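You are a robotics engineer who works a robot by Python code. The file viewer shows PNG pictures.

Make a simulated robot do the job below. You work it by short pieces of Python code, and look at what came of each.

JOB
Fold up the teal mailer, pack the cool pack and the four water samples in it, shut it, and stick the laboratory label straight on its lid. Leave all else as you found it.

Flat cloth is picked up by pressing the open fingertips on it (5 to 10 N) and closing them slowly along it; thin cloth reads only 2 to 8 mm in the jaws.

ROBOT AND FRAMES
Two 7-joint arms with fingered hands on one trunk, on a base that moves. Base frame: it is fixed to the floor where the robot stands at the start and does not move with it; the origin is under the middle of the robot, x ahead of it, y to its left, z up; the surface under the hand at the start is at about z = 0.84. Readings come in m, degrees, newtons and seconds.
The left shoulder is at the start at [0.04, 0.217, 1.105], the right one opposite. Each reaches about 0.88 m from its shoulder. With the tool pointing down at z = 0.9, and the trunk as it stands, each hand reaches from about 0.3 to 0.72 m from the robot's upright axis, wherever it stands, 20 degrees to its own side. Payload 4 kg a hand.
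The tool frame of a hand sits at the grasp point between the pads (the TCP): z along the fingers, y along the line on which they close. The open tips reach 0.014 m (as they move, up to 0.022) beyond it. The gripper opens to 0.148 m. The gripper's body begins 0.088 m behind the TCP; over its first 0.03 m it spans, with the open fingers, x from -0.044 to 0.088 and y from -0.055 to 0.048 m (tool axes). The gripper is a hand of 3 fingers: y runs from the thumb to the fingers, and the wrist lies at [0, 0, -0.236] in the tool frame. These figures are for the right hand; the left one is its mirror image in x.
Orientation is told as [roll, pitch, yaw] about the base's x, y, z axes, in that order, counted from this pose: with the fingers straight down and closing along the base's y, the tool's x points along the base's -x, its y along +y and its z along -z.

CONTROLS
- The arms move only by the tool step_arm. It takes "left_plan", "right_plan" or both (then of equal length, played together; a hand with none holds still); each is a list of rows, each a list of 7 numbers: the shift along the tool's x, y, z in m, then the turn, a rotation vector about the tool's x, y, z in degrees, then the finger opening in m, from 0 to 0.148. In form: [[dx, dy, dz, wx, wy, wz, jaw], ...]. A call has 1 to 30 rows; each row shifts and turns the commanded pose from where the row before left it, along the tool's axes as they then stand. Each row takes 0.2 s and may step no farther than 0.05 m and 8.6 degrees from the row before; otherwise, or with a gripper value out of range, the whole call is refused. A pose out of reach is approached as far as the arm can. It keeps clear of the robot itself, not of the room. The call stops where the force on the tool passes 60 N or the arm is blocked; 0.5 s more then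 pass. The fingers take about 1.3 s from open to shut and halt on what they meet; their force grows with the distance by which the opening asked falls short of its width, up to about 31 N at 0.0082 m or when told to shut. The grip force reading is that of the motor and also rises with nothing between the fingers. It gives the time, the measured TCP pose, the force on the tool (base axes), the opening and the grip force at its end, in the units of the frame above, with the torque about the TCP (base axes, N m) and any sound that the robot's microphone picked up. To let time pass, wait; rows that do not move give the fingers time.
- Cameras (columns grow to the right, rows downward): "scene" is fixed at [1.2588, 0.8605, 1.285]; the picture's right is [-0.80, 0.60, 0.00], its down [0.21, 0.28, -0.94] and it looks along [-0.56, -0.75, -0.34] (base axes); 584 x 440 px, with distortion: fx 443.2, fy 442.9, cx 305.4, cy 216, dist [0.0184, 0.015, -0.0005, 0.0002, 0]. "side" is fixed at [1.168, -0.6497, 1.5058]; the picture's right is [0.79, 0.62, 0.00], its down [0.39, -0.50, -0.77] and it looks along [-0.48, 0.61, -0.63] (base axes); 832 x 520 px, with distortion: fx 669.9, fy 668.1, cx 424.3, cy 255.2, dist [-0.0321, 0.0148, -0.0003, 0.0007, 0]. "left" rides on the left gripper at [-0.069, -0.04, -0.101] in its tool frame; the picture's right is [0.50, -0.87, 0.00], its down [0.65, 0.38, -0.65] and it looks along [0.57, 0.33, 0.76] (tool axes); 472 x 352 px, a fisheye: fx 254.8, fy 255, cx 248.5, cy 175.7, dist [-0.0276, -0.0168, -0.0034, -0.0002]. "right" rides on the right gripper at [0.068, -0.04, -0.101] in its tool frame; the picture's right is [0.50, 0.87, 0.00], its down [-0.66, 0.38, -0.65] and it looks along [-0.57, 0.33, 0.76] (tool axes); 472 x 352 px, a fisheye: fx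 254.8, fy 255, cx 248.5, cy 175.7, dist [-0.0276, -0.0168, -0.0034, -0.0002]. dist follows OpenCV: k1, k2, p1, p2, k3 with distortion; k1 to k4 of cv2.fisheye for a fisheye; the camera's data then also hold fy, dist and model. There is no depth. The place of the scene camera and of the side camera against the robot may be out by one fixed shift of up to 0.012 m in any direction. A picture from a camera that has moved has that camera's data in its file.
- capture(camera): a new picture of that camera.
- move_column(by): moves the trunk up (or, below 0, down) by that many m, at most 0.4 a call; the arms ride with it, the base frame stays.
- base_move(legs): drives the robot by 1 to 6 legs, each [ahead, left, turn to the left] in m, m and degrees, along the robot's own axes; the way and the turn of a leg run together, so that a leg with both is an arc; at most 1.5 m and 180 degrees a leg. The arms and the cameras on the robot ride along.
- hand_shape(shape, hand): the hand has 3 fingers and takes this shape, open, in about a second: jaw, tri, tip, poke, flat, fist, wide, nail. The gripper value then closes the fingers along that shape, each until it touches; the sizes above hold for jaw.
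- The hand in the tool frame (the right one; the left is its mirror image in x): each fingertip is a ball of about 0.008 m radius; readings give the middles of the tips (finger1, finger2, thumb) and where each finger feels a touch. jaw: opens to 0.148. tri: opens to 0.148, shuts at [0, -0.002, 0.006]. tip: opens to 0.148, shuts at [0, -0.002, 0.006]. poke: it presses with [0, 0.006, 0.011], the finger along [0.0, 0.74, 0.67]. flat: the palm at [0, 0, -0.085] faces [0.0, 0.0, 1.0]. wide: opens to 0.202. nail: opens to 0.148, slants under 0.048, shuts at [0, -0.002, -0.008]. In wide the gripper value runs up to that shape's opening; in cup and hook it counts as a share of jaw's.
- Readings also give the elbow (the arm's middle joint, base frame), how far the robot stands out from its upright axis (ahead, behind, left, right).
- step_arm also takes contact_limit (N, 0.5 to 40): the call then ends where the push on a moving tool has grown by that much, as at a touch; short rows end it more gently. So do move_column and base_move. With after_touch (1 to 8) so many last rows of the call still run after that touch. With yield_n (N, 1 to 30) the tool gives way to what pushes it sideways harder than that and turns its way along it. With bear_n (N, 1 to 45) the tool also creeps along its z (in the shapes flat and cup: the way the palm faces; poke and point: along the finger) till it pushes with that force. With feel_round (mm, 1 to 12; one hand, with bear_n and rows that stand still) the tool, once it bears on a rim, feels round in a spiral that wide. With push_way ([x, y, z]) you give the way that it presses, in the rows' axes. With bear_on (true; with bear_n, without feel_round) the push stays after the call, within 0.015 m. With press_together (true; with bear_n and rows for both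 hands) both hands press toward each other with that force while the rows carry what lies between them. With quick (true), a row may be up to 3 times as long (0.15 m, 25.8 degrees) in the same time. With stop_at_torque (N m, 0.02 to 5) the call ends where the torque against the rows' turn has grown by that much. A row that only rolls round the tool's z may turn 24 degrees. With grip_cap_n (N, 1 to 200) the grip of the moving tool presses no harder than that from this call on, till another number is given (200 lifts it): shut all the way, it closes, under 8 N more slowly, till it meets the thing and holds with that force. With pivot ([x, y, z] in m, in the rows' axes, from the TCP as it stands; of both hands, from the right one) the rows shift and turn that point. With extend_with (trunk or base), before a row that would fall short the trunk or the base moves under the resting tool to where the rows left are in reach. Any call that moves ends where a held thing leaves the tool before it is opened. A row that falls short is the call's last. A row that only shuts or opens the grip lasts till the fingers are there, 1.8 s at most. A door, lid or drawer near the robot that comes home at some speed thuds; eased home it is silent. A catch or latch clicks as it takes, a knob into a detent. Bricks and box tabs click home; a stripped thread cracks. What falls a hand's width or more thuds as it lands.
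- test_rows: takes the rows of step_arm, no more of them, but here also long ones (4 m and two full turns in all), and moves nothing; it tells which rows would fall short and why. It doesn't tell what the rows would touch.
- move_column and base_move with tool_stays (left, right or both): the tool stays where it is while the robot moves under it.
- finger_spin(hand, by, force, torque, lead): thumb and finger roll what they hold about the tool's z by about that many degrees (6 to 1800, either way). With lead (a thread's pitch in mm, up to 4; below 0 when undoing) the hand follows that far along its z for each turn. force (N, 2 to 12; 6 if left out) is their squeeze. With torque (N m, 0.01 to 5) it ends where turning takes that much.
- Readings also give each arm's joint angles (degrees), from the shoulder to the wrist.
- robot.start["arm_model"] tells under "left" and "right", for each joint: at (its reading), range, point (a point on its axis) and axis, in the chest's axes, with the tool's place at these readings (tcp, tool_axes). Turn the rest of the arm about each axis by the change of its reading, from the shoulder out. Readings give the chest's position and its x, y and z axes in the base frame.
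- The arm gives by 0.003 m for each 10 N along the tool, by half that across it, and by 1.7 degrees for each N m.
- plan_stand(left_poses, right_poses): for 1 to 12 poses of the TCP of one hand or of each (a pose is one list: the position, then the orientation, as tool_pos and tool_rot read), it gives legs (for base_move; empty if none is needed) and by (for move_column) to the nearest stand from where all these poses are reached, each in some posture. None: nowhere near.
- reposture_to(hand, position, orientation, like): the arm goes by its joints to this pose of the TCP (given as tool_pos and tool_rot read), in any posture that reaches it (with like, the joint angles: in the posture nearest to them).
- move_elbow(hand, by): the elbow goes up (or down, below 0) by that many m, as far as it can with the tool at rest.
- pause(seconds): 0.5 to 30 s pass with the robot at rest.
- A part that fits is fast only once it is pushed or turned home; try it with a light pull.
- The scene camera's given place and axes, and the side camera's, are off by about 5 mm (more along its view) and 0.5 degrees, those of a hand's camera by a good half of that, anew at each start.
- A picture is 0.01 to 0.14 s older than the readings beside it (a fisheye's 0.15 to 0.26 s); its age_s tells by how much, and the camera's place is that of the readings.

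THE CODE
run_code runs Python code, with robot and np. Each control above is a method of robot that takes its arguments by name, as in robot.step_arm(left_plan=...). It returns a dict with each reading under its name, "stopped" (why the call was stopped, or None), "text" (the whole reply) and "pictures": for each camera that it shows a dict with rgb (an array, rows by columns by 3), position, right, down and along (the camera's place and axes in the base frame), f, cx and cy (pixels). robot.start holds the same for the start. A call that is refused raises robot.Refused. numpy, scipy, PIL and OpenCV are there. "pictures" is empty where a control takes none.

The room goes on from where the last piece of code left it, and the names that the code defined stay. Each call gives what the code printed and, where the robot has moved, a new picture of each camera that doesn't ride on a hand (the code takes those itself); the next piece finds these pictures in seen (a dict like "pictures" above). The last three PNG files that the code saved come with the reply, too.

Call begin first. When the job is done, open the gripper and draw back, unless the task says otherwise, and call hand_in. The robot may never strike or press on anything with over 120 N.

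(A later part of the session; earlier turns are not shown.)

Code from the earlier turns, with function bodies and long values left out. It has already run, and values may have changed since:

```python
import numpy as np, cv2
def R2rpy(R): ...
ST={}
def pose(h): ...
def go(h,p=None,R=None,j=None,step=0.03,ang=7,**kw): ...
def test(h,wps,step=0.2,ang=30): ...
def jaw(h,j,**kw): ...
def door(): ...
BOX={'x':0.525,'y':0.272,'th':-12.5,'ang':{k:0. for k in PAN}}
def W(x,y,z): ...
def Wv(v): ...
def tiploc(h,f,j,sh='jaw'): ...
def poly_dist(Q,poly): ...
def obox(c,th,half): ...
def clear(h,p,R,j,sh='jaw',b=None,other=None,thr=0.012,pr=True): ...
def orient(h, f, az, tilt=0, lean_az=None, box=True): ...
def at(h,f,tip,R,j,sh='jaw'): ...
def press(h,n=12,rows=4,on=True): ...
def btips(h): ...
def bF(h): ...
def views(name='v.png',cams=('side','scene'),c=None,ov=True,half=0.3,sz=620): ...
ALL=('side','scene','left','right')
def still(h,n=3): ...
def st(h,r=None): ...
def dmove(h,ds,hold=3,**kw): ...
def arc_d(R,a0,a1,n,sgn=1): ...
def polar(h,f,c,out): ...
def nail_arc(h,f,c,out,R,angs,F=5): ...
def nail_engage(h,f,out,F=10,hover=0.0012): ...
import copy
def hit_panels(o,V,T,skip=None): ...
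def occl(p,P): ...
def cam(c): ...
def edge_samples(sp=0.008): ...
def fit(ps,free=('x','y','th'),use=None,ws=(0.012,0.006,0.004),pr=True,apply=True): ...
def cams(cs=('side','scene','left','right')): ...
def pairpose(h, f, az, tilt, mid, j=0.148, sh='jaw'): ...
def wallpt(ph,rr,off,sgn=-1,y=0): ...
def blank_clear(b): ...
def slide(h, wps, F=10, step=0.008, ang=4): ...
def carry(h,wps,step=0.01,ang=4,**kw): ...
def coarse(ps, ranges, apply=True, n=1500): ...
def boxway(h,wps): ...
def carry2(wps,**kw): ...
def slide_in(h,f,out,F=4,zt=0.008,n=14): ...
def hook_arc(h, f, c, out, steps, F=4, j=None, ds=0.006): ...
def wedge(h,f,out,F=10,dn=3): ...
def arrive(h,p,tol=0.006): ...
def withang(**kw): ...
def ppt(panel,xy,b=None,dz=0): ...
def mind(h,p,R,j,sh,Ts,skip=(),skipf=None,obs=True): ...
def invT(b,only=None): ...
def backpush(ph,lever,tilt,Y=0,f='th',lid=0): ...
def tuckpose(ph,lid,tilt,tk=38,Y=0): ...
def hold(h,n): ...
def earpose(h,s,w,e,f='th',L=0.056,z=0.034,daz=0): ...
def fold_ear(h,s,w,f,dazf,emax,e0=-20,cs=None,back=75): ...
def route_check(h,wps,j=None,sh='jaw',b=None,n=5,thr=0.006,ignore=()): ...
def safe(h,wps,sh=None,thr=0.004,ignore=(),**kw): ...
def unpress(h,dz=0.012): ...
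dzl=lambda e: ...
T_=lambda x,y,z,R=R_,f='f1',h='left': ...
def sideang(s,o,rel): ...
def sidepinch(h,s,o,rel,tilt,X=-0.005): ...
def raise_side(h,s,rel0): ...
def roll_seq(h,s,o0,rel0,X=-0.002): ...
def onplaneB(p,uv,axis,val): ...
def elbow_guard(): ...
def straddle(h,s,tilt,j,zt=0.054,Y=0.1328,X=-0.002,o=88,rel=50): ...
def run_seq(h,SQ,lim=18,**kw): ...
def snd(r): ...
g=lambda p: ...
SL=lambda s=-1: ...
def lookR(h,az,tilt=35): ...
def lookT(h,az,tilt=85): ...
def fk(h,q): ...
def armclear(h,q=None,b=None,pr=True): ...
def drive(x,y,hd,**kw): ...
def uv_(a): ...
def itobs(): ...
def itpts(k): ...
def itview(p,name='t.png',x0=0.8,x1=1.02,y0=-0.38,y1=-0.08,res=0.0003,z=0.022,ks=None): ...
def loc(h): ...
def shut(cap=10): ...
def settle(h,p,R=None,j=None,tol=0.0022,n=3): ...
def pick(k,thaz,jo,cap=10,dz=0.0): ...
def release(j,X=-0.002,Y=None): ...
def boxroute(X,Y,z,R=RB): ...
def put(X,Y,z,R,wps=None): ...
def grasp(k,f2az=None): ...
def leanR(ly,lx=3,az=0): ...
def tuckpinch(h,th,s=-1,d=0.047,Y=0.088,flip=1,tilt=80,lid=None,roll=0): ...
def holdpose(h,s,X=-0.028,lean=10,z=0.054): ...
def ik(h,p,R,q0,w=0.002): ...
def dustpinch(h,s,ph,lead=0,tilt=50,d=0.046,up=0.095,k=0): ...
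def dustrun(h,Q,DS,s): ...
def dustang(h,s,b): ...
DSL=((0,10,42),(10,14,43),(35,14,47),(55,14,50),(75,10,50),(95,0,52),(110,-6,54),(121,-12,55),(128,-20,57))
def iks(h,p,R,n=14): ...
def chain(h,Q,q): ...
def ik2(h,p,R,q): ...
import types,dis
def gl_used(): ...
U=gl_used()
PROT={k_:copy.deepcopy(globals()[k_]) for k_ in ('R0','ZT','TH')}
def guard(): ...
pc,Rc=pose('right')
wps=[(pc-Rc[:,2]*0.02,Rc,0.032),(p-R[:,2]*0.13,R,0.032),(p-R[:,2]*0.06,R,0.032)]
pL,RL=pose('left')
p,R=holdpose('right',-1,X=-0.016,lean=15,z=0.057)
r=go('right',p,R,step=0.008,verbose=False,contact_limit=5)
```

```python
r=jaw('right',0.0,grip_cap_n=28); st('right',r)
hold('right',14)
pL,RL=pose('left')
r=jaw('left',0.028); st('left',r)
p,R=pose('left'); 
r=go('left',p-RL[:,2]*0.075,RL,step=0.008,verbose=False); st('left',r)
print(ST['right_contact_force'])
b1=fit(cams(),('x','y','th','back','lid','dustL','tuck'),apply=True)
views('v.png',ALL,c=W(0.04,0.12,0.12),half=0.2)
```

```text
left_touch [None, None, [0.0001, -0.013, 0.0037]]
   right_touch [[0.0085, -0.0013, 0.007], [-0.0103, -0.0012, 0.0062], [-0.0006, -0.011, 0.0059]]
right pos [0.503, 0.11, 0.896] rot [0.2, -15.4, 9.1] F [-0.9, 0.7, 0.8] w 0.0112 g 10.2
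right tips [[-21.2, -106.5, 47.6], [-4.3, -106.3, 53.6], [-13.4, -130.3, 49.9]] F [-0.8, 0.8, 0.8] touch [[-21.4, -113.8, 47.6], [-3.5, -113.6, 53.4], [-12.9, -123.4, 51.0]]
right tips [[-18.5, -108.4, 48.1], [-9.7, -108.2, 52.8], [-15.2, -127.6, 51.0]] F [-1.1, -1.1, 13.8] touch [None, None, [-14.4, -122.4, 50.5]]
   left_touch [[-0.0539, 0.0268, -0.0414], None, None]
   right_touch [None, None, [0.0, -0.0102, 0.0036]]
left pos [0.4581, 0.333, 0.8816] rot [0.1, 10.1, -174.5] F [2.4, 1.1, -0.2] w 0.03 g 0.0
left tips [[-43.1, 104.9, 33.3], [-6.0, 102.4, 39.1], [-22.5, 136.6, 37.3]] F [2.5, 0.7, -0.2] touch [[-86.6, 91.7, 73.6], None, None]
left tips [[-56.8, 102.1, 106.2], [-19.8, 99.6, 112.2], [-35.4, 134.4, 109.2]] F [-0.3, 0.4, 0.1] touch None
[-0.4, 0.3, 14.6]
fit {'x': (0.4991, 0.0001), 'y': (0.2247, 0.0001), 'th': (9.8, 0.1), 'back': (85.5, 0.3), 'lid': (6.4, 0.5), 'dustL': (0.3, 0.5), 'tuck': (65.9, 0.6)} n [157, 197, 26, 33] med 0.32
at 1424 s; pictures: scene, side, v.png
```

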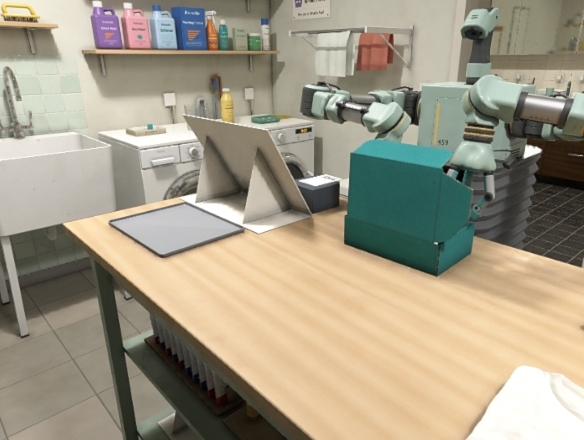

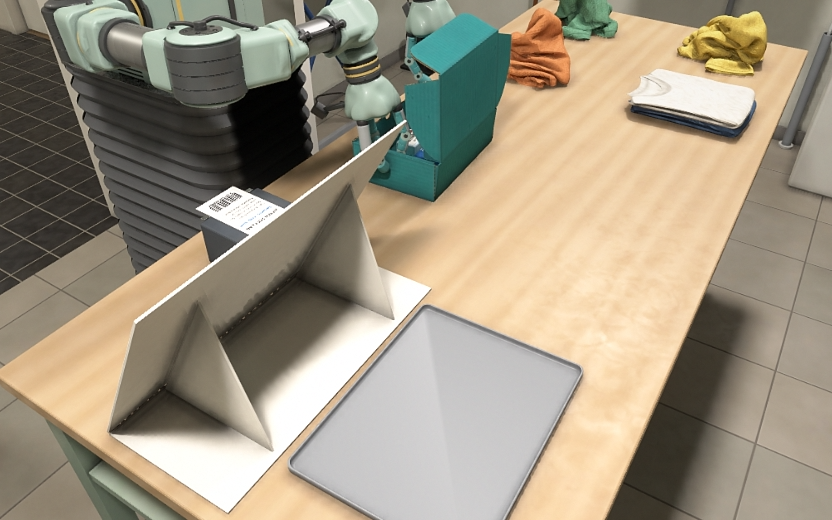

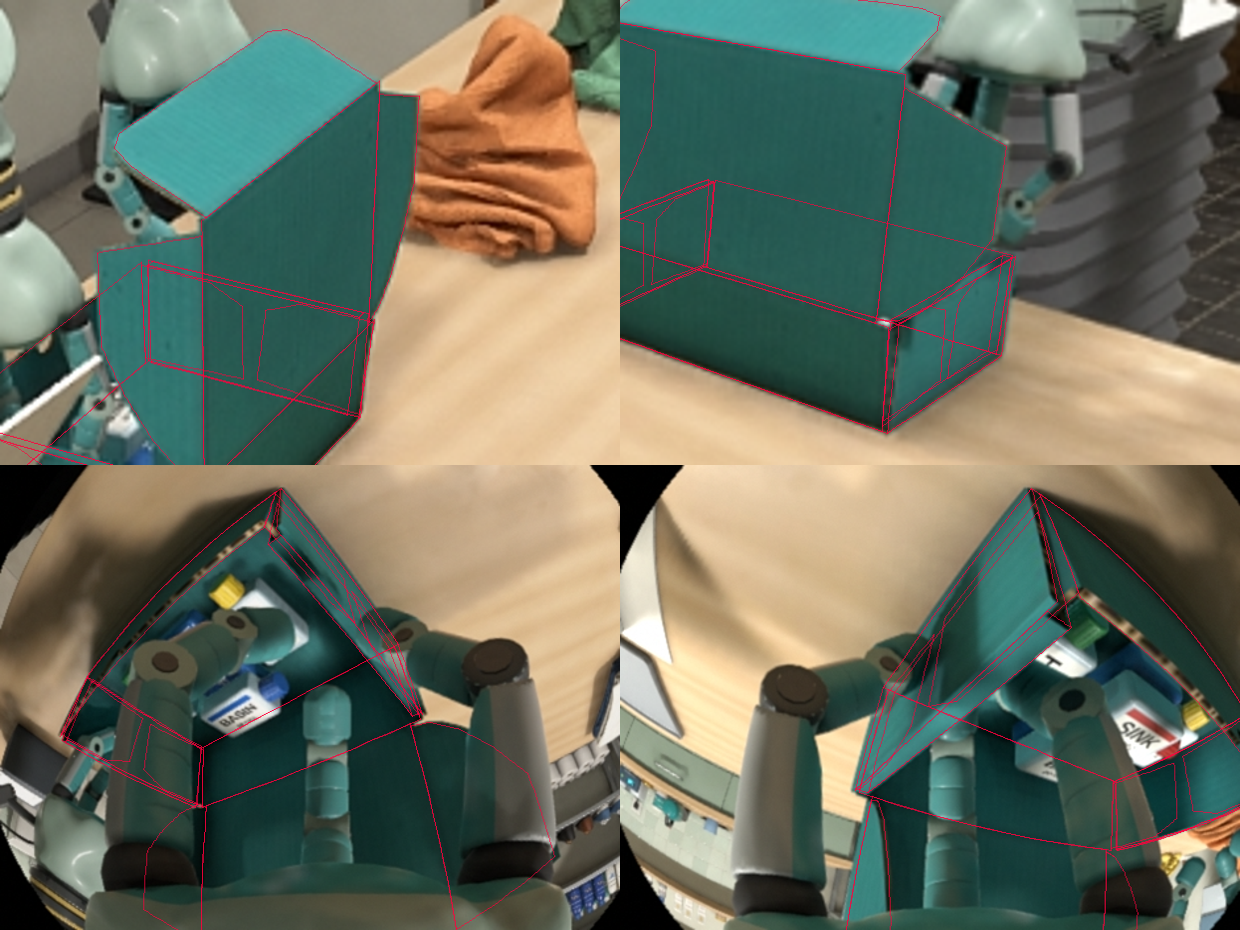

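```python
guard()
Q=[dustpinch('left',1,*ds,k=-2,up=0.088,d=0.047) for ds in DSL]
pa,Ra,_=Q[0]; pL,RL=pose('left')
wps=[(np.array([0.46,0.42,1.01]),RL,0.04),(pa-Ra[:,2]*0.08,Ra,0.04),(pa-Ra[:,2]*0.045,Ra,0.04)]
test('left',[(w[0],w[1]) for w in wps]+[(a_,b_) for a_,b_,_ in Q])
safe('left',wps); st('left'); armclear('left'); print(door(), ST['left_joint angles'])
b1=fit(cams(),('x','y','th','back','lid','dustL'),apply=True)
views('v.png',ALL,c=W(0.06,0.15,0.16),half=0.2)
```

```text
left test: every row is in reach
left fingertips at the last pose, as now bent (base frame): [[0.515, 0.322, 0.984], [0.539, 0.297, 1.001], [0.532, 0.331, 1.017]]
  route dustL:8(thd)
left tips [[89.8, 207.2, 178.5], [50.5, 182.0, 193.3], [94.3, 171.7, 211.3]] F [1.2, -0.2, 0.2] touch None
  arm left {}
0.138 [95.3, 57.2, -78.4, 75.1, -86.1, 98.1, -57.6]
fit {'x': (0.498, 0.0002), 'y': (0.2244, 0.0001), 'th': (9.4, 0.1), 'back': (84.9, 0.2), 'lid': (6.7, 0.4), 'dustL': (1.2, 0.5)} n [168, 180, 145, 34] med 0.55
at 1430 s; pictures: scene, side, v.png
```

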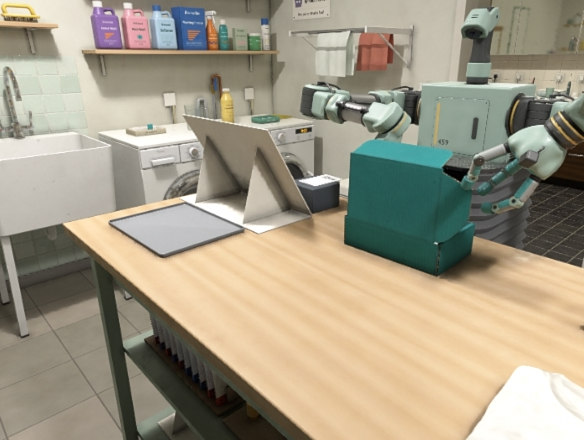

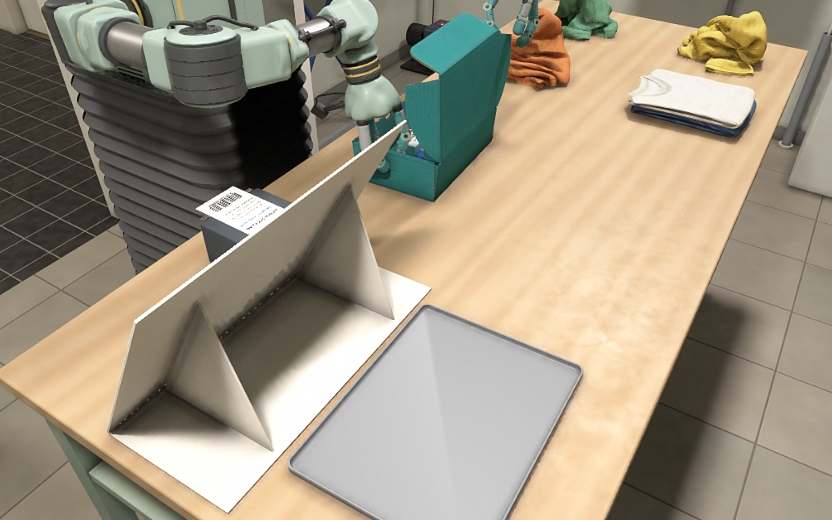

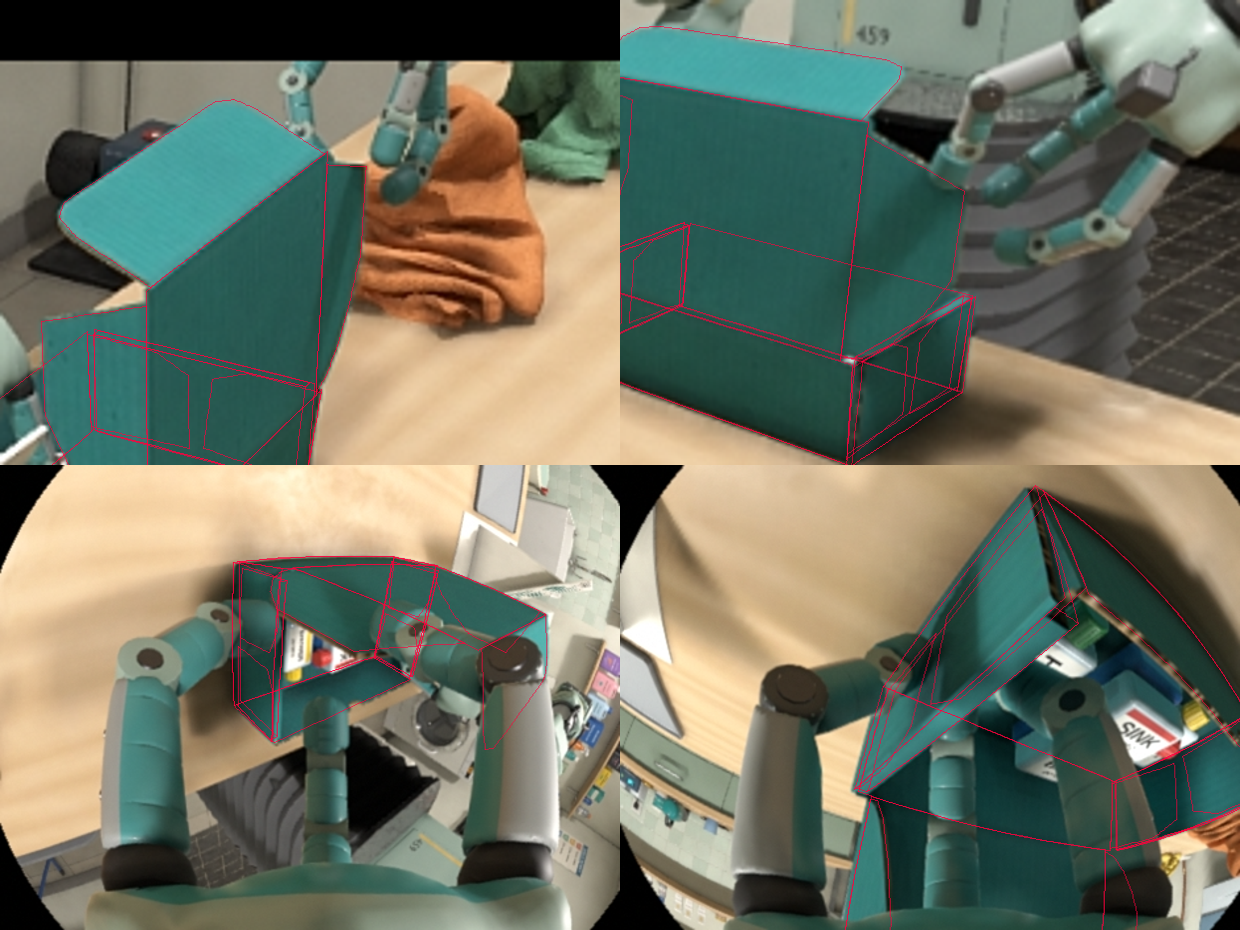

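```python
BOX['ang']['dustL']=0
Q=[dustpinch('left',1,*ds,k=-2,up=0.088,d=0.047) for ds in DSL]
pa,Ra,_=Q[0]
r=go('left',pa,Ra,step=0.008,verbose=False,contact_limit=4); st('left',r); print(settle('left',pa,Ra))
r=jaw('left',0.0,grip_cap_n=20); st('left',r)
dustrun('left',Q[1:5],DSL[1:5],1); print(door(), ST['left_joint angles'], ST['right_contact_force'])
```

```text
left tips [[96.3, 178.7, 144.0], [57.0, 153.5, 158.9], [100.8, 143.1, 176.6]] F [0.1, 0.3, 0.1] touch None
[0.7 0.2 0.9]
   left_touch [None, [0.0048, 0.0026, 0.0057], None]
   right_touch [None, None, [-0.0004, -0.0098, 0.004]]
left pos [0.5548, 0.3976, 1.0028] rot [-38.8, 18.4, 42.2] F [0.4, -1.5, 0.1] w 0.0014 g 13.9
left tips [[88.6, 163.0, 155.3], [74.5, 157.1, 158.7], [88.6, 155.3, 164.1]] F [0.1, -1.5, 0.1] touch [None, [79.8, 156.8, 159.2], None]
(10, 14, 43) left tips [[77.9, 164.7, 158.3], [66.4, 156.5, 161.5], [78.9, 158.2, 166.0]] F [0.3, -1.1, -2.6] touch [None, [70.7, 156.7, 161.9], None]
  arm left {}
(35, 14, 47) left tips [[58.4, 160.3, 159.9], [49.7, 148.3, 161.8], [60.6, 154.6, 166.9]] F [0.9, 2.9, 0.3] touch [None, [54.2, 149.3, 161.8], None]
  arm left {}
(55, 14, 50) left tips [[44.5, 144.5, 154.8], [42.2, 131.1, 157.7], [48.7, 140.8, 162.9]] F [-0.5, 3.9, 0.2] touch [None, [44.0, 134.1, 158.6], None]
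  arm left {}
(75, 10, 50) left tips [[35.0, 128.1, 154.9], [36.2, 113.7, 158.3], [40.3, 126.7, 162.6]] F [-0.1, 1.8, -0.8] touch [None, [38.0, 119.5, 158.6], None]
  arm left {}
fit {'x': (0.4992, 0.0001), 'y': (0.2238, 0.0001), 'th': (9.6, 0.1), 'back': (84.5, 0.3), 'lid': (9.3, 0.4), 'dustL': (75.0, 30.0)} n [176, 189, 105, 53] med 0.62
0.136 [95.4, 57.4, -90.1, 137.2, -164.9, 96.1, 81.8] [-1.0, -2.6, 14.8]
at 1441 s; pictures: scene, side, v.png
```

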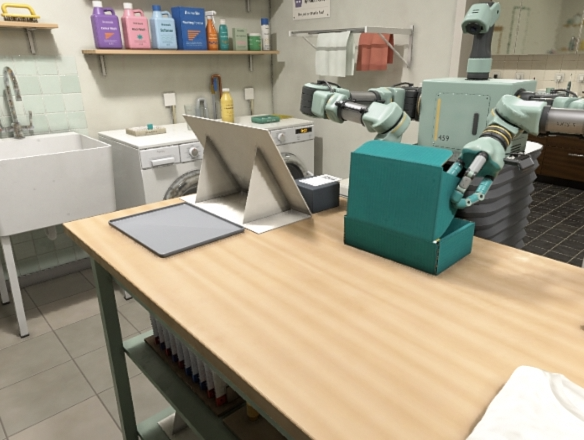

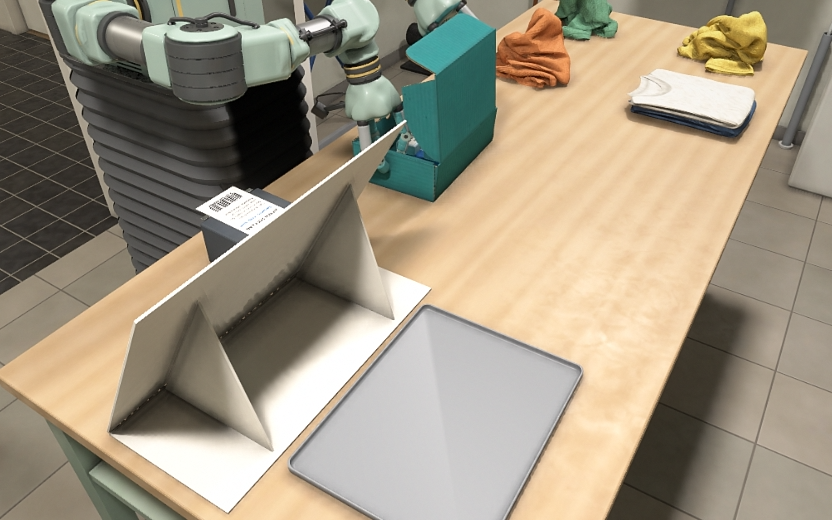

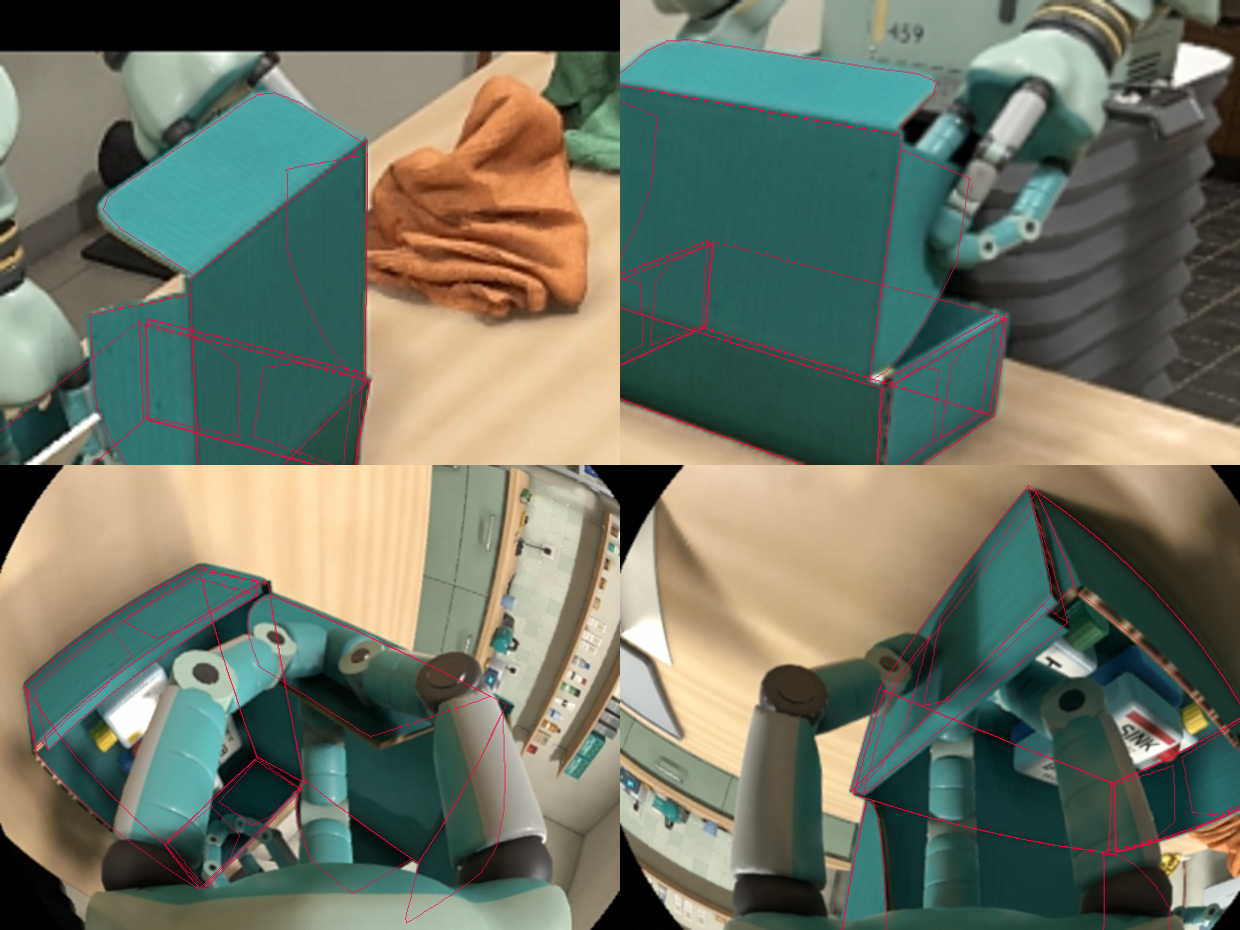

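```python
BOX['ang']['lid']=8
DSL2=((90,-2,50),(103,-9,52),(114,-15,54),(123,-21,56),(130,-26,57))
Q2=[dustpinch('left',1,*ds,k=-2,up=0.088,d=0.047) for ds in DSL2]
for (a_,b_,c_),ds in zip(Q2,DSL2): print(ds,end=' '); clear('left',a_,b_,0.002,b=c_,thr=0.015)
test('left',[(a_,b_) for a_,b_,_ in Q2],step=0.01,ang=6)
```

```text
(90, -2, 50)   clear dustL:-6(f2d)
(103, -9, 52)   clear dustL:-6(f2d)
(114, -15, 54)   clear dustL:-6(thd)
(123, -21, 56)   clear dustL:-7(thd)
(130, -26, 57)   clear dustL:-7(thd)
left test: left hand would fall short: row 4 (row 4: joint 3, 5 at its end (1 is at the shoulder); short by 0.006 m and 3.0 degrees; another posture of the arm reaches the last pose; with extend_with the robot looks for a place from which the rows are in reach)
left fingertips at the last pose, as now bent (base frame): [[0.525, 0.316, 0.995], [0.532, 0.304, 0.999], [0.53, 0.317, 1.004]]
at 1441 s; pictures: scene, side
```

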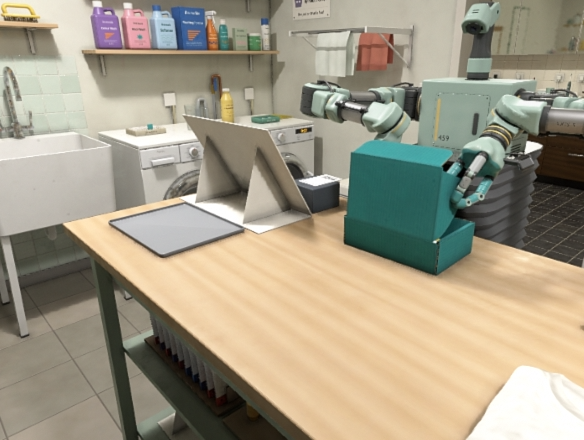

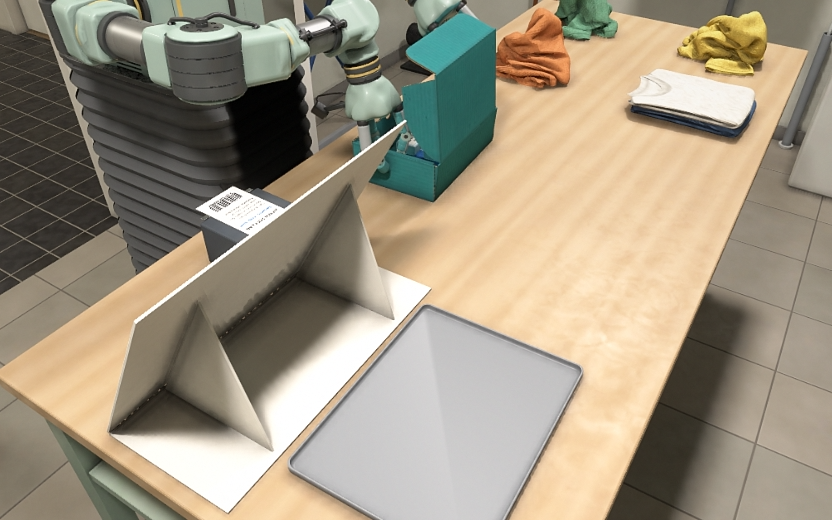

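```python
for DSx in (((90,-2,47),(103,-7,47),(114,-12,49),(123,-18,52),(130,-23,54)),((90,-2,45),(103,-5,45),(114,-10,47),(123,-16,50),(130,-22,53))):
    Qx=[dustpinch('left',1,*ds,k=-2,up=0.088,d=0.047) for ds in DSx]
    for (a_,b_,c_),ds in zip(Qx,DSx): print(ds,end=' '); clear('left',a_,b_,0.002,b=c_,thr=0.02)
    test('left',[(a_,b_) for a_,b_,_ in Qx],step=0.01,ang=6)
```

```text
(90, -2, 47)   clear dustL:-6(f2d)
(103, -7, 47)   clear dustL:-6(f2d)
(114, -12, 49)   clear tuck:18(thp) dustL:-6(thd)
(123, -18, 52)   clear tuck:18(thp) dustL:-7(thd)
(130, -23, 54)   clear tuck:18(thp) dustL:-7(thd) other:48(wrist/wrist)
left test: every row is in reach
left fingertips at the last pose, as now bent (base frame): [[0.524, 0.315, 0.995], [0.532, 0.304, 0.999], [0.529, 0.317, 1.004]]
(90, -2, 45)   clear dustL:-6(f2d)
(103, -5, 45)   clear tuck:19(thp) dustL:-6(f2d)
(114, -10, 47)   clear tuck:15(thp) dustL:-6(thd)
(123, -16, 50)   clear tuck:16(thp) dustL:-7(thd)
(130, -22, 53)   clear tuck:17(thp) dustL:-7(thd) other:45(wrist/wrist)
left test: every row is in reach
left fingertips at the last pose, as now bent (base frame): [[0.524, 0.315, 0.996], [0.532, 0.304, 0.999], [0.529, 0.317, 1.004]]
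at 1441 s; pictures: scene, side
```

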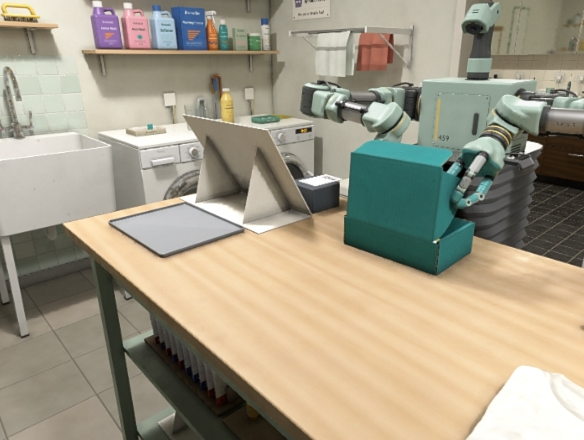

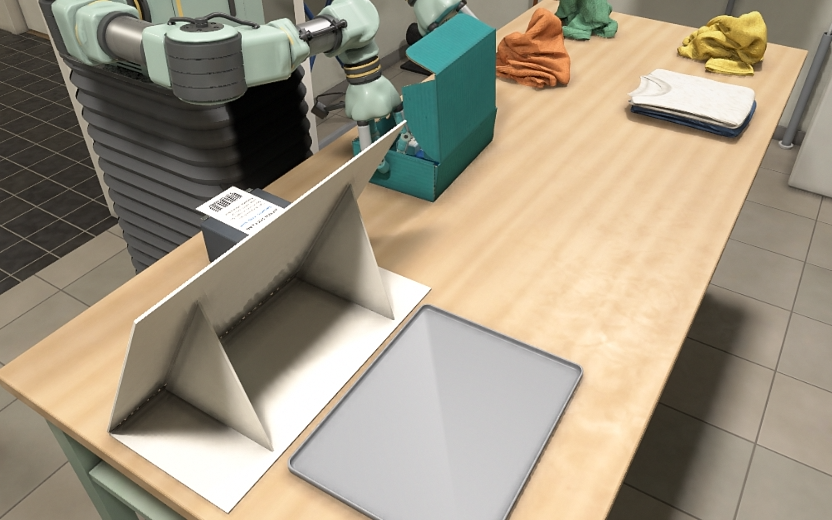

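```python
DSx=((90,-2,47),(103,-7,47),(114,-12,49),(123,-18,52),(130,-23,54))
Qx=[dustpinch('left',1,*ds,k=-2,up=0.088,d=0.047) for ds in DSx]
for (p,R,b),ds in zip(Qx,DSx):
    r=go('left',p,R,step=0.004,ang=3,verbose=False); print(ds,end=' '); st('left',r); armclear('left')
    if r['stopped'] and 'left the tool' not in r['stopped'] or np.linalg.norm(ST['left_contact_force'])>15: print('halt'); break
BOX['ang']['dustL']=ds[0]
b1=fit(cams(),('x','y','th','back','lid'),apply=False); print(dustang('left',1,b1), door(), ST['left_joint angles'], ST['right_contact_force'])
views('v.png',ALL,c=W(0.04,0.12,0.16),half=0.2)
```

```text
(90, -2, 47) left tips [[31.8, 117.8, 155.3], [35.1, 103.6, 160.0], [37.3, 116.6, 162.9]] F [1.8, 4.6, -1.2] touch [None, [34.3, 109.1, 159.1], [36.8, 114.3, 160.6]]
  arm left {}
(103, -7, 47) left tips [[32.3, 105.8, 155.7], [36.9, 93.0, 159.6], [38.1, 106.7, 163.3]] F [1.6, 4.0, 0.0] touch [None, [37.3, 98.1, 160.2], [37.2, 104.3, 161.8]]
  arm left {}
(114, -12, 49) left tips [[33.0, 96.3, 156.3], [38.6, 84.7, 161.1], [37.6, 97.2, 164.0]] F [0.8, 6.2, 0.3] touch [None, [36.9, 88.1, 161.1], [40.0, 94.9, 162.9]]
  arm left {}
(123, -18, 52) left tips [[36.2, 91.3, 155.8], [43.7, 78.7, 161.7], [42.0, 92.9, 163.8]] F [0.6, 6.9, 2.0] touch [None, [41.9, 83.0, 161.1], None]
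  arm left {}
(130, -23, 54) left tips [[41.9, 86.6, 154.1], [50.9, 74.0, 159.2], [48.6, 88.0, 161.3]] F [0.4, 6.7, 1.4] touch [None, [48.7, 78.6, 159.6], None]
  arm left {}
fit {'x': (0.5055, 0.0002), 'y': (0.2206, 0.0002), 'th': (7.3, 0.1), 'back': (83.7, 0.3), 'lid': (12.5, 0.5)} n [167, 178, 68, 28] med 0.76
(np.float64(115.94691696618781), array([0.2441, 0.0893, 0.0455])) 0.166 [124.3, 24.3, -132.0, 133.2, -163.9, 101.9, 133.1] [0.1, -8.7, 14.2]
at 1447 s; pictures: scene, side, v.png
```

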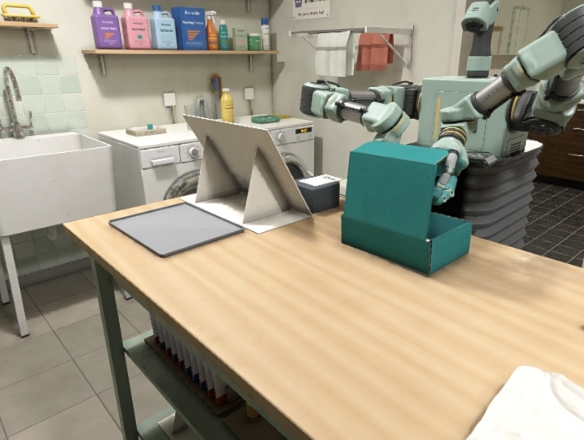

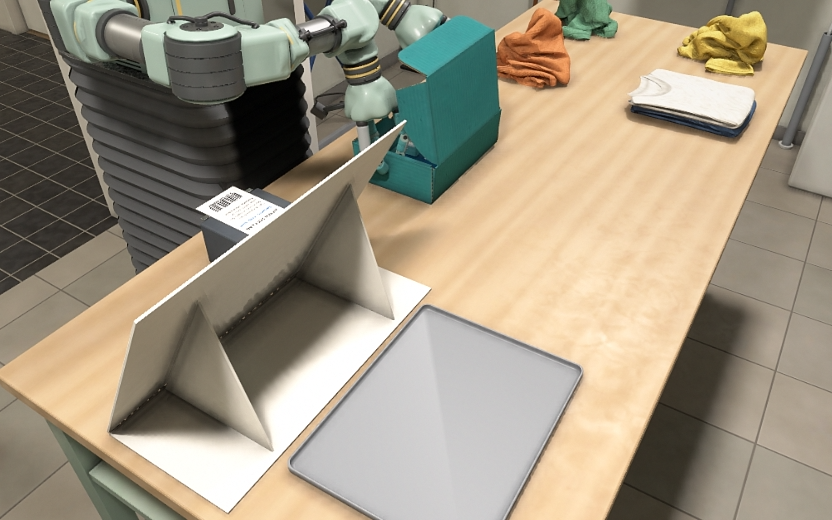

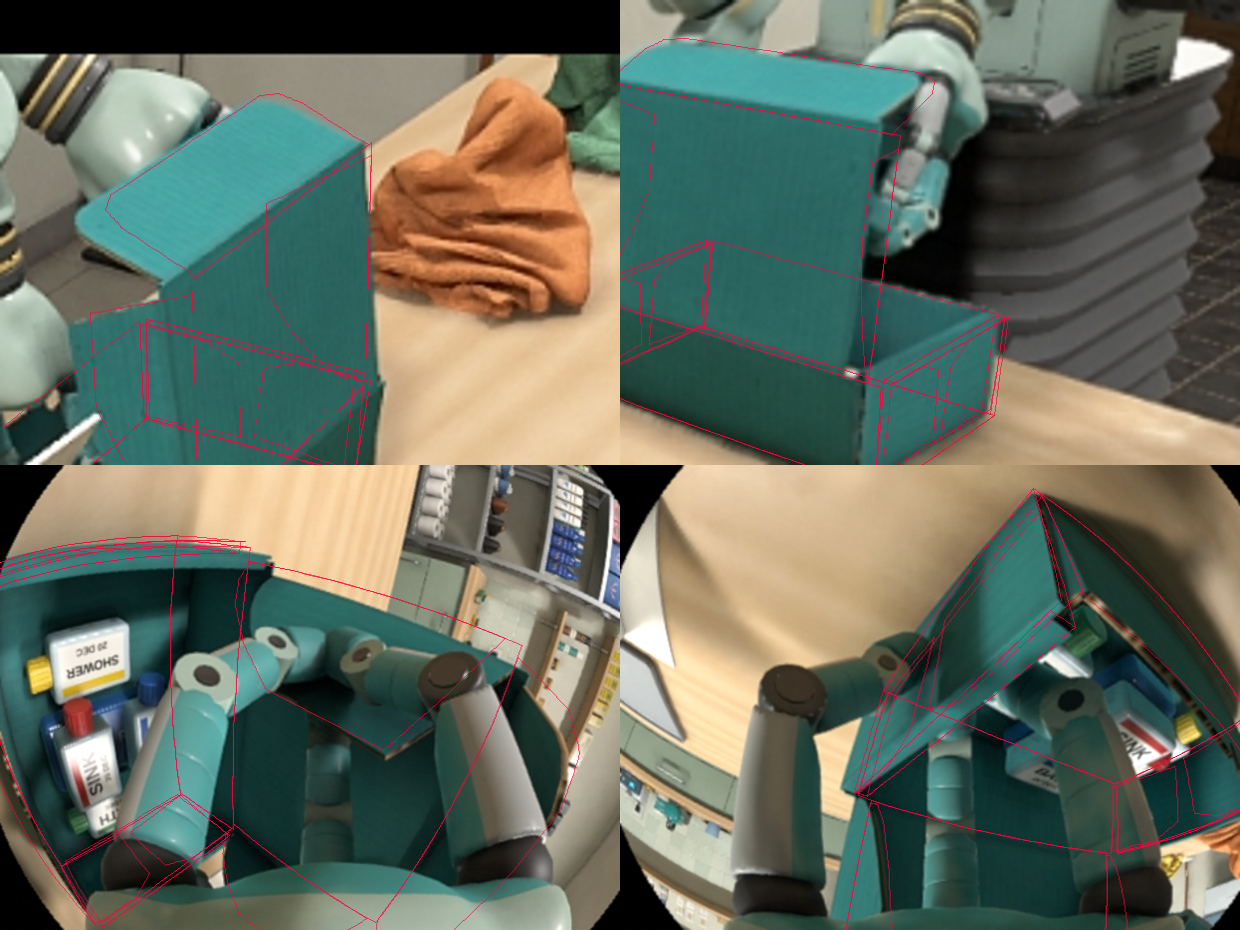

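```python
p,R=pose('left')
r=go('left',p+[-0.002,0,-0.006],R,step=0.002,verbose=False); st('left',r); print(ST['right_contact_force'])
BOX.update(b1); BOX['ang']['dustL']=118
b1=fit(cams(),('x','y','th','back','lid'),apply=True); print(dustang('left',1,b1))
views('v.png',ALL,c=W(0.04,0.08,0.10),half=0.22)
```

```text
left tips [[41.6, 84.3, 150.4], [50.0, 73.5, 155.5], [47.6, 87.5, 157.6]] F [1.3, 8.1, 3.2] touch [None, [47.6, 77.9, 156.1], None]
[1.0, -7.9, 13.4]
fit {'x': (0.5067, 0.0002), 'y': (0.2219, 0.0001), 'th': (7.0, 0.1), 'back': (84.2, 0.3), 'lid': (15.0, 0.5)} n [169, 181, 77, 44] med 0.77
(np.float64(118.82655749915888), array([0.243 , 0.0878, 0.0431]))
at 1448 s; pictures: scene, side, v.png
```

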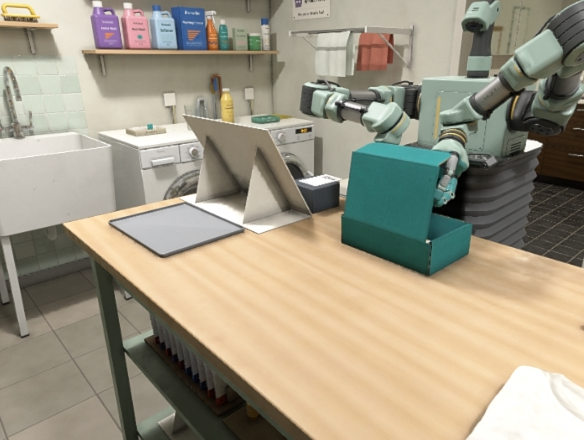

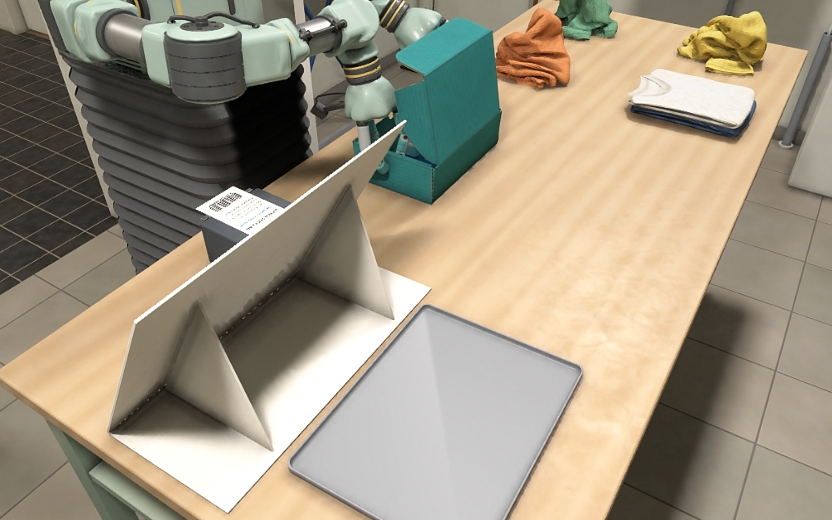

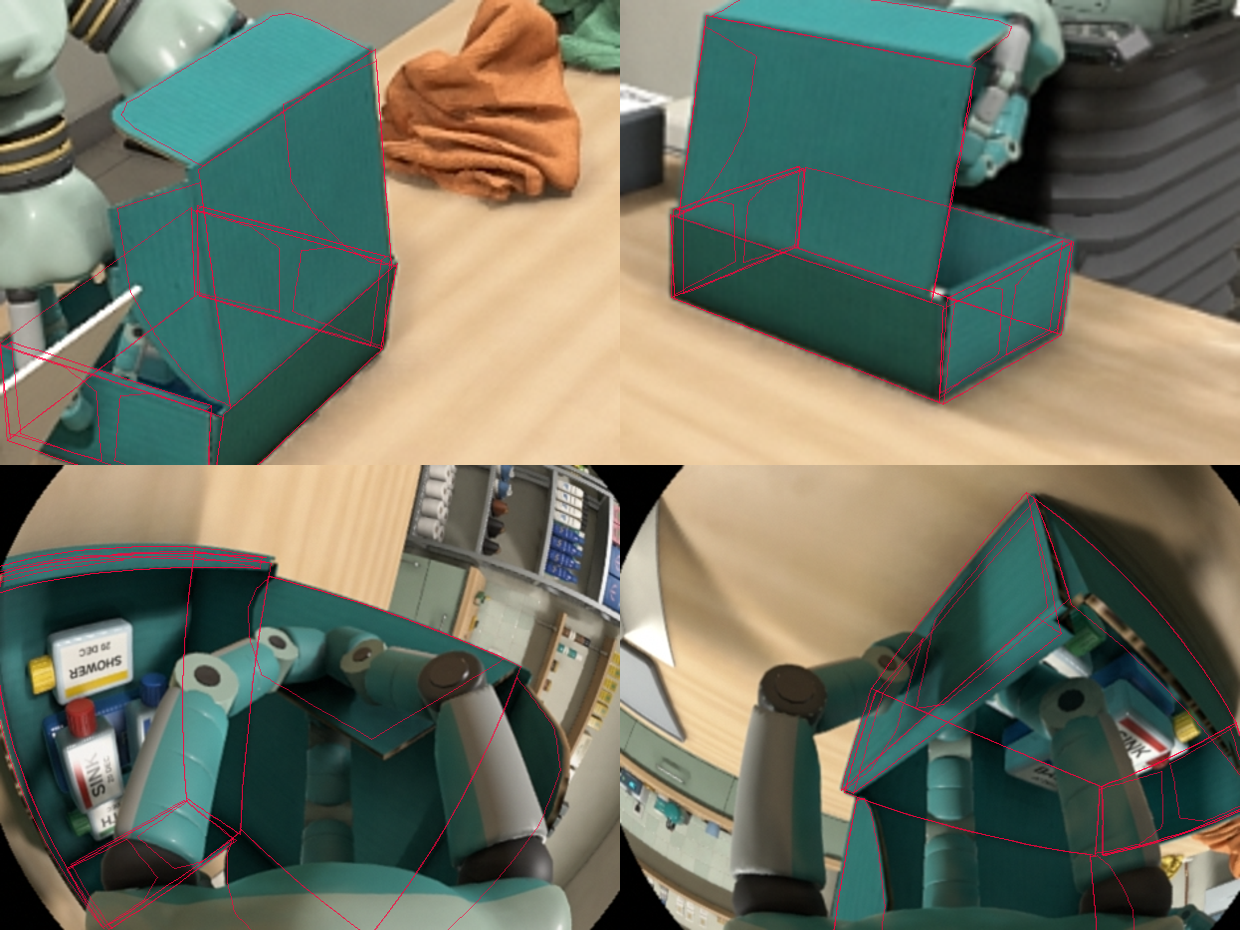

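```python
p,R=pose('left')
r=go('left',p+Wv(0.003,-0.009,-0.002),R,step=0.002,verbose=False); st('left',r); print(ST['right_contact_force'])
b1=fit(cams(),('x','y','th','back','lid'),apply=False); print(dustang('left',1,b1))
b2=copy.deepcopy(b1); b2['ang']['dustL']=125; Bs=copy.deepcopy(BOX); BOX.update(b2)
views('v0.png',ALL,c=W(0.04,0.08,0.10),half=0.22); BOX.update(Bs)
BOX['ang']['lid']=10
for ds in ((114,-12,49),(103,-7,47),(92,-2,47)):
    p,R,b=dustpinch('left',1,*ds,k=-2,up=0.088,d=0.048)
    r=go('left',p,R,step=0.004,ang=3,verbose=False); print(ds,end=' '); st('left',r)
r=jaw('left',0.035); 
p,R=pose('left')
test('left',[(p-R[:,2]*0.065,R)])
```

```text
Traceback (most recent call last):
  File "code204", line 2, in <module>
    r=go('left',p+Wv(0.003,-0.009,-0.002),R,step=0.002,verbose=False); st('left',r); print(ST['right_contact_force'])
                  ~~^^^^^^^^^^^^^^^^^^^^^
TypeError: Wv() takes 1 positional argument but 3 were given
at 1448 s; pictures: none, as the robot has not moved
```

```python
p,R=pose('left')
r=go('left',p+Wv([0.003,-0.009,-0.002]),R,step=0.002,verbose=False); st('left',r); print(ST['right_contact_force'])
b1=fit(cams(),('x','y','th','back','lid'),apply=False); print(dustang('left',1,b1))
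b2=copy.deepcopy(b1); b2['ang']['dustL']=125; Bs=copy.deepcopy(BOX); BOX.update(b2)
views('v0.png',ALL,c=W(0.04,0.08,0.10),half=0.22); BOX.update(Bs)
BOX['ang']['lid']=10
for ds in ((114,-12,49),(103,-7,47),(92,-2,47)):
    p,R,b=dustpinch('left',1,*ds,k=-2,up=0.088,d=0.048)
    r=go('left',p,R,step=0.004,ang=3,verbose=False); print(ds,end=' '); st('left',r)
r=jaw('left',0.035); 
p,R=pose('left')
test('left',[(p-R[:,2]*0.065,R)])
```

```text
left tips [[31.4, 81.8, 149.1], [41.4, 71.6, 155.2], [37.6, 85.7, 158.3]] F [1.0, 11.3, 3.5] touch [None, [38.7, 75.1, 154.6], [41.6, 83.7, 155.1]]
[0.5, -10.6, 13.5]
fit {'x': (0.5101, 0.0002), 'y': (0.2194, 0.0001), 'th': (5.0, 0.1), 'back': (84.3, 0.3), 'lid': (18.2, 0.5)} n [171, 186, 83, 33] med 0.55
(np.float64(123.17667415506568), array([0.245 , 0.0838, 0.0423]))
(114, -12, 49) left tips [[33.2, 90.9, 151.3], [41.1, 79.0, 156.0], [39.4, 93.5, 159.2]] F [1.6, 3.8, -0.7] touch [None, [38.6, 83.8, 156.4], None]
(103, -7, 47) left tips [[29.0, 104.6, 155.5], [36.3, 91.3, 158.5], [36.1, 104.5, 161.8]] F [1.2, 1.2, -2.7] touch [None, [34.4, 96.1, 159.2], None]
(92, -2, 47) left tips [[29.2, 114.0, 154.7], [33.4, 100.1, 158.9], [35.4, 113.9, 163.2]] F [1.1, 0.9, -2.1] touch [None, [32.2, 104.1, 160.1], None]
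   right_touch [None, None, [-0.0004, -0.0111, 0.0049]]
left pos [0.5208, 0.3357, 1.0017] rot [-47.5, 23.0, 116.7] F [0.0, -0.4, 0.6] w 0.0359 g 0.1
left test: left hand would fall short: row 1 (row 1: joint 4 at its end (1 is at the shoulder); short by 0.004 m and 0.0 degrees; the last pose is in reach with the trunk moved by -0.05 m; with extend_with the robot looks for a place from which the rows are in reach)
left fingertips at the last pose, as now bent (base frame): [[0.459, 0.342, 1.021], [0.478, 0.305, 1.038], [0.487, 0.346, 1.056]]
at 1454 s; pictures: scene, side, v0.png
```

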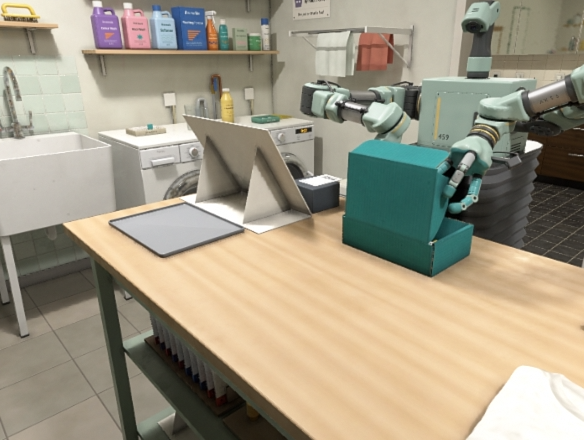

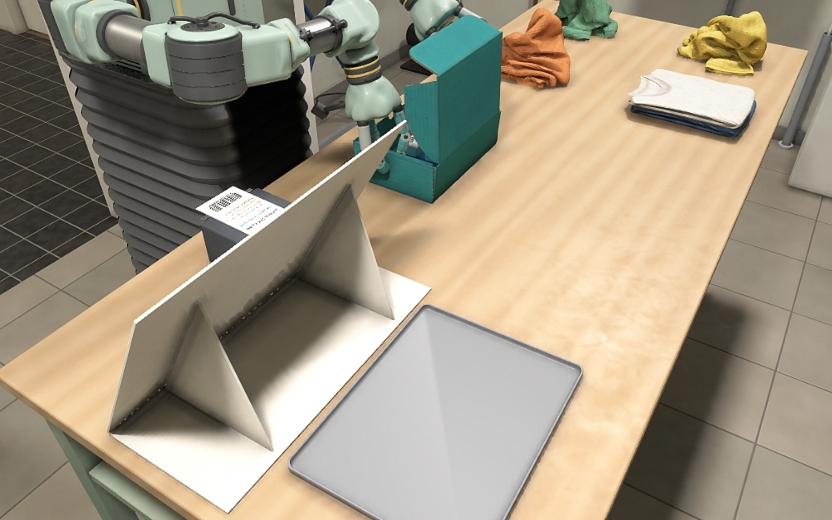

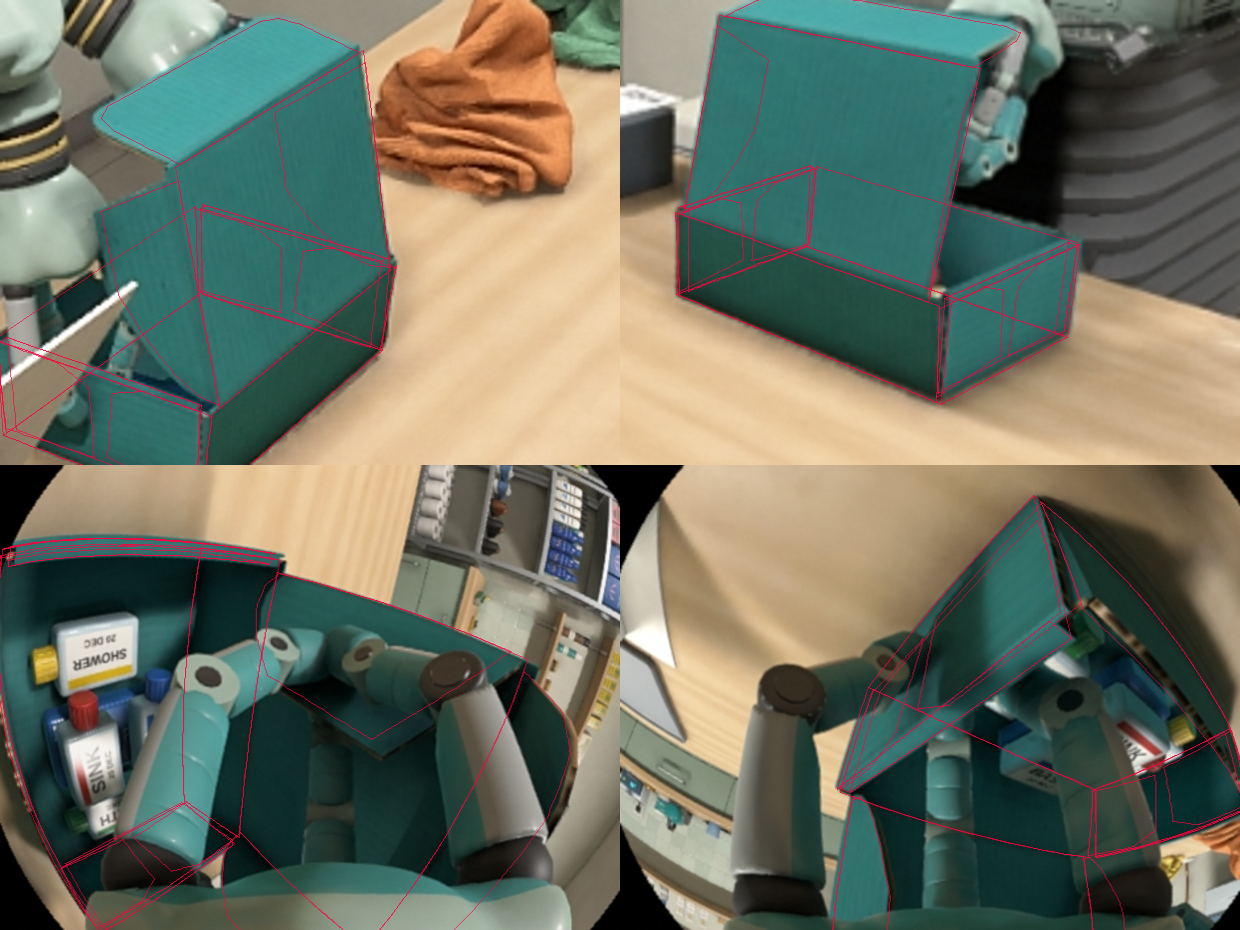

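```python
p,R=pose('left')
r=go('left',p-R[:,2]*0.052,R,step=0.008,verbose=False); st('left',r)
BOX['ang']['dustL']=87; BOX['ang']['lid']=7
b1=fit(cams(),('x','y','th','back','lid','dustL','dustR','tuck','front'),apply=True)
views('v.png',ALL,c=W(0.04,0.08,0.12),half=0.2)
```

```text
left tips [[-21.9, 124.0, 174.1], [-8.9, 85.9, 190.9], [6.2, 124.2, 209.3]] F [0.1, 0.4, -0.4] touch None
fit {'x': (0.5056, 0.0001), 'y': (0.2237, 0.0001), 'th': (7.3, 0.1), 'back': (85.3, 0.2), 'lid': (7.1, 0.4), 'dustL': (91.0, 0.4), 'dustR': (90.9, 1.2), 'tuck': (65.3, 0.4), 'front': (84.8, 0.4)} n [181, 189, 138, 39] med 0.33
at 1456 s; pictures: scene, side, v.png
```

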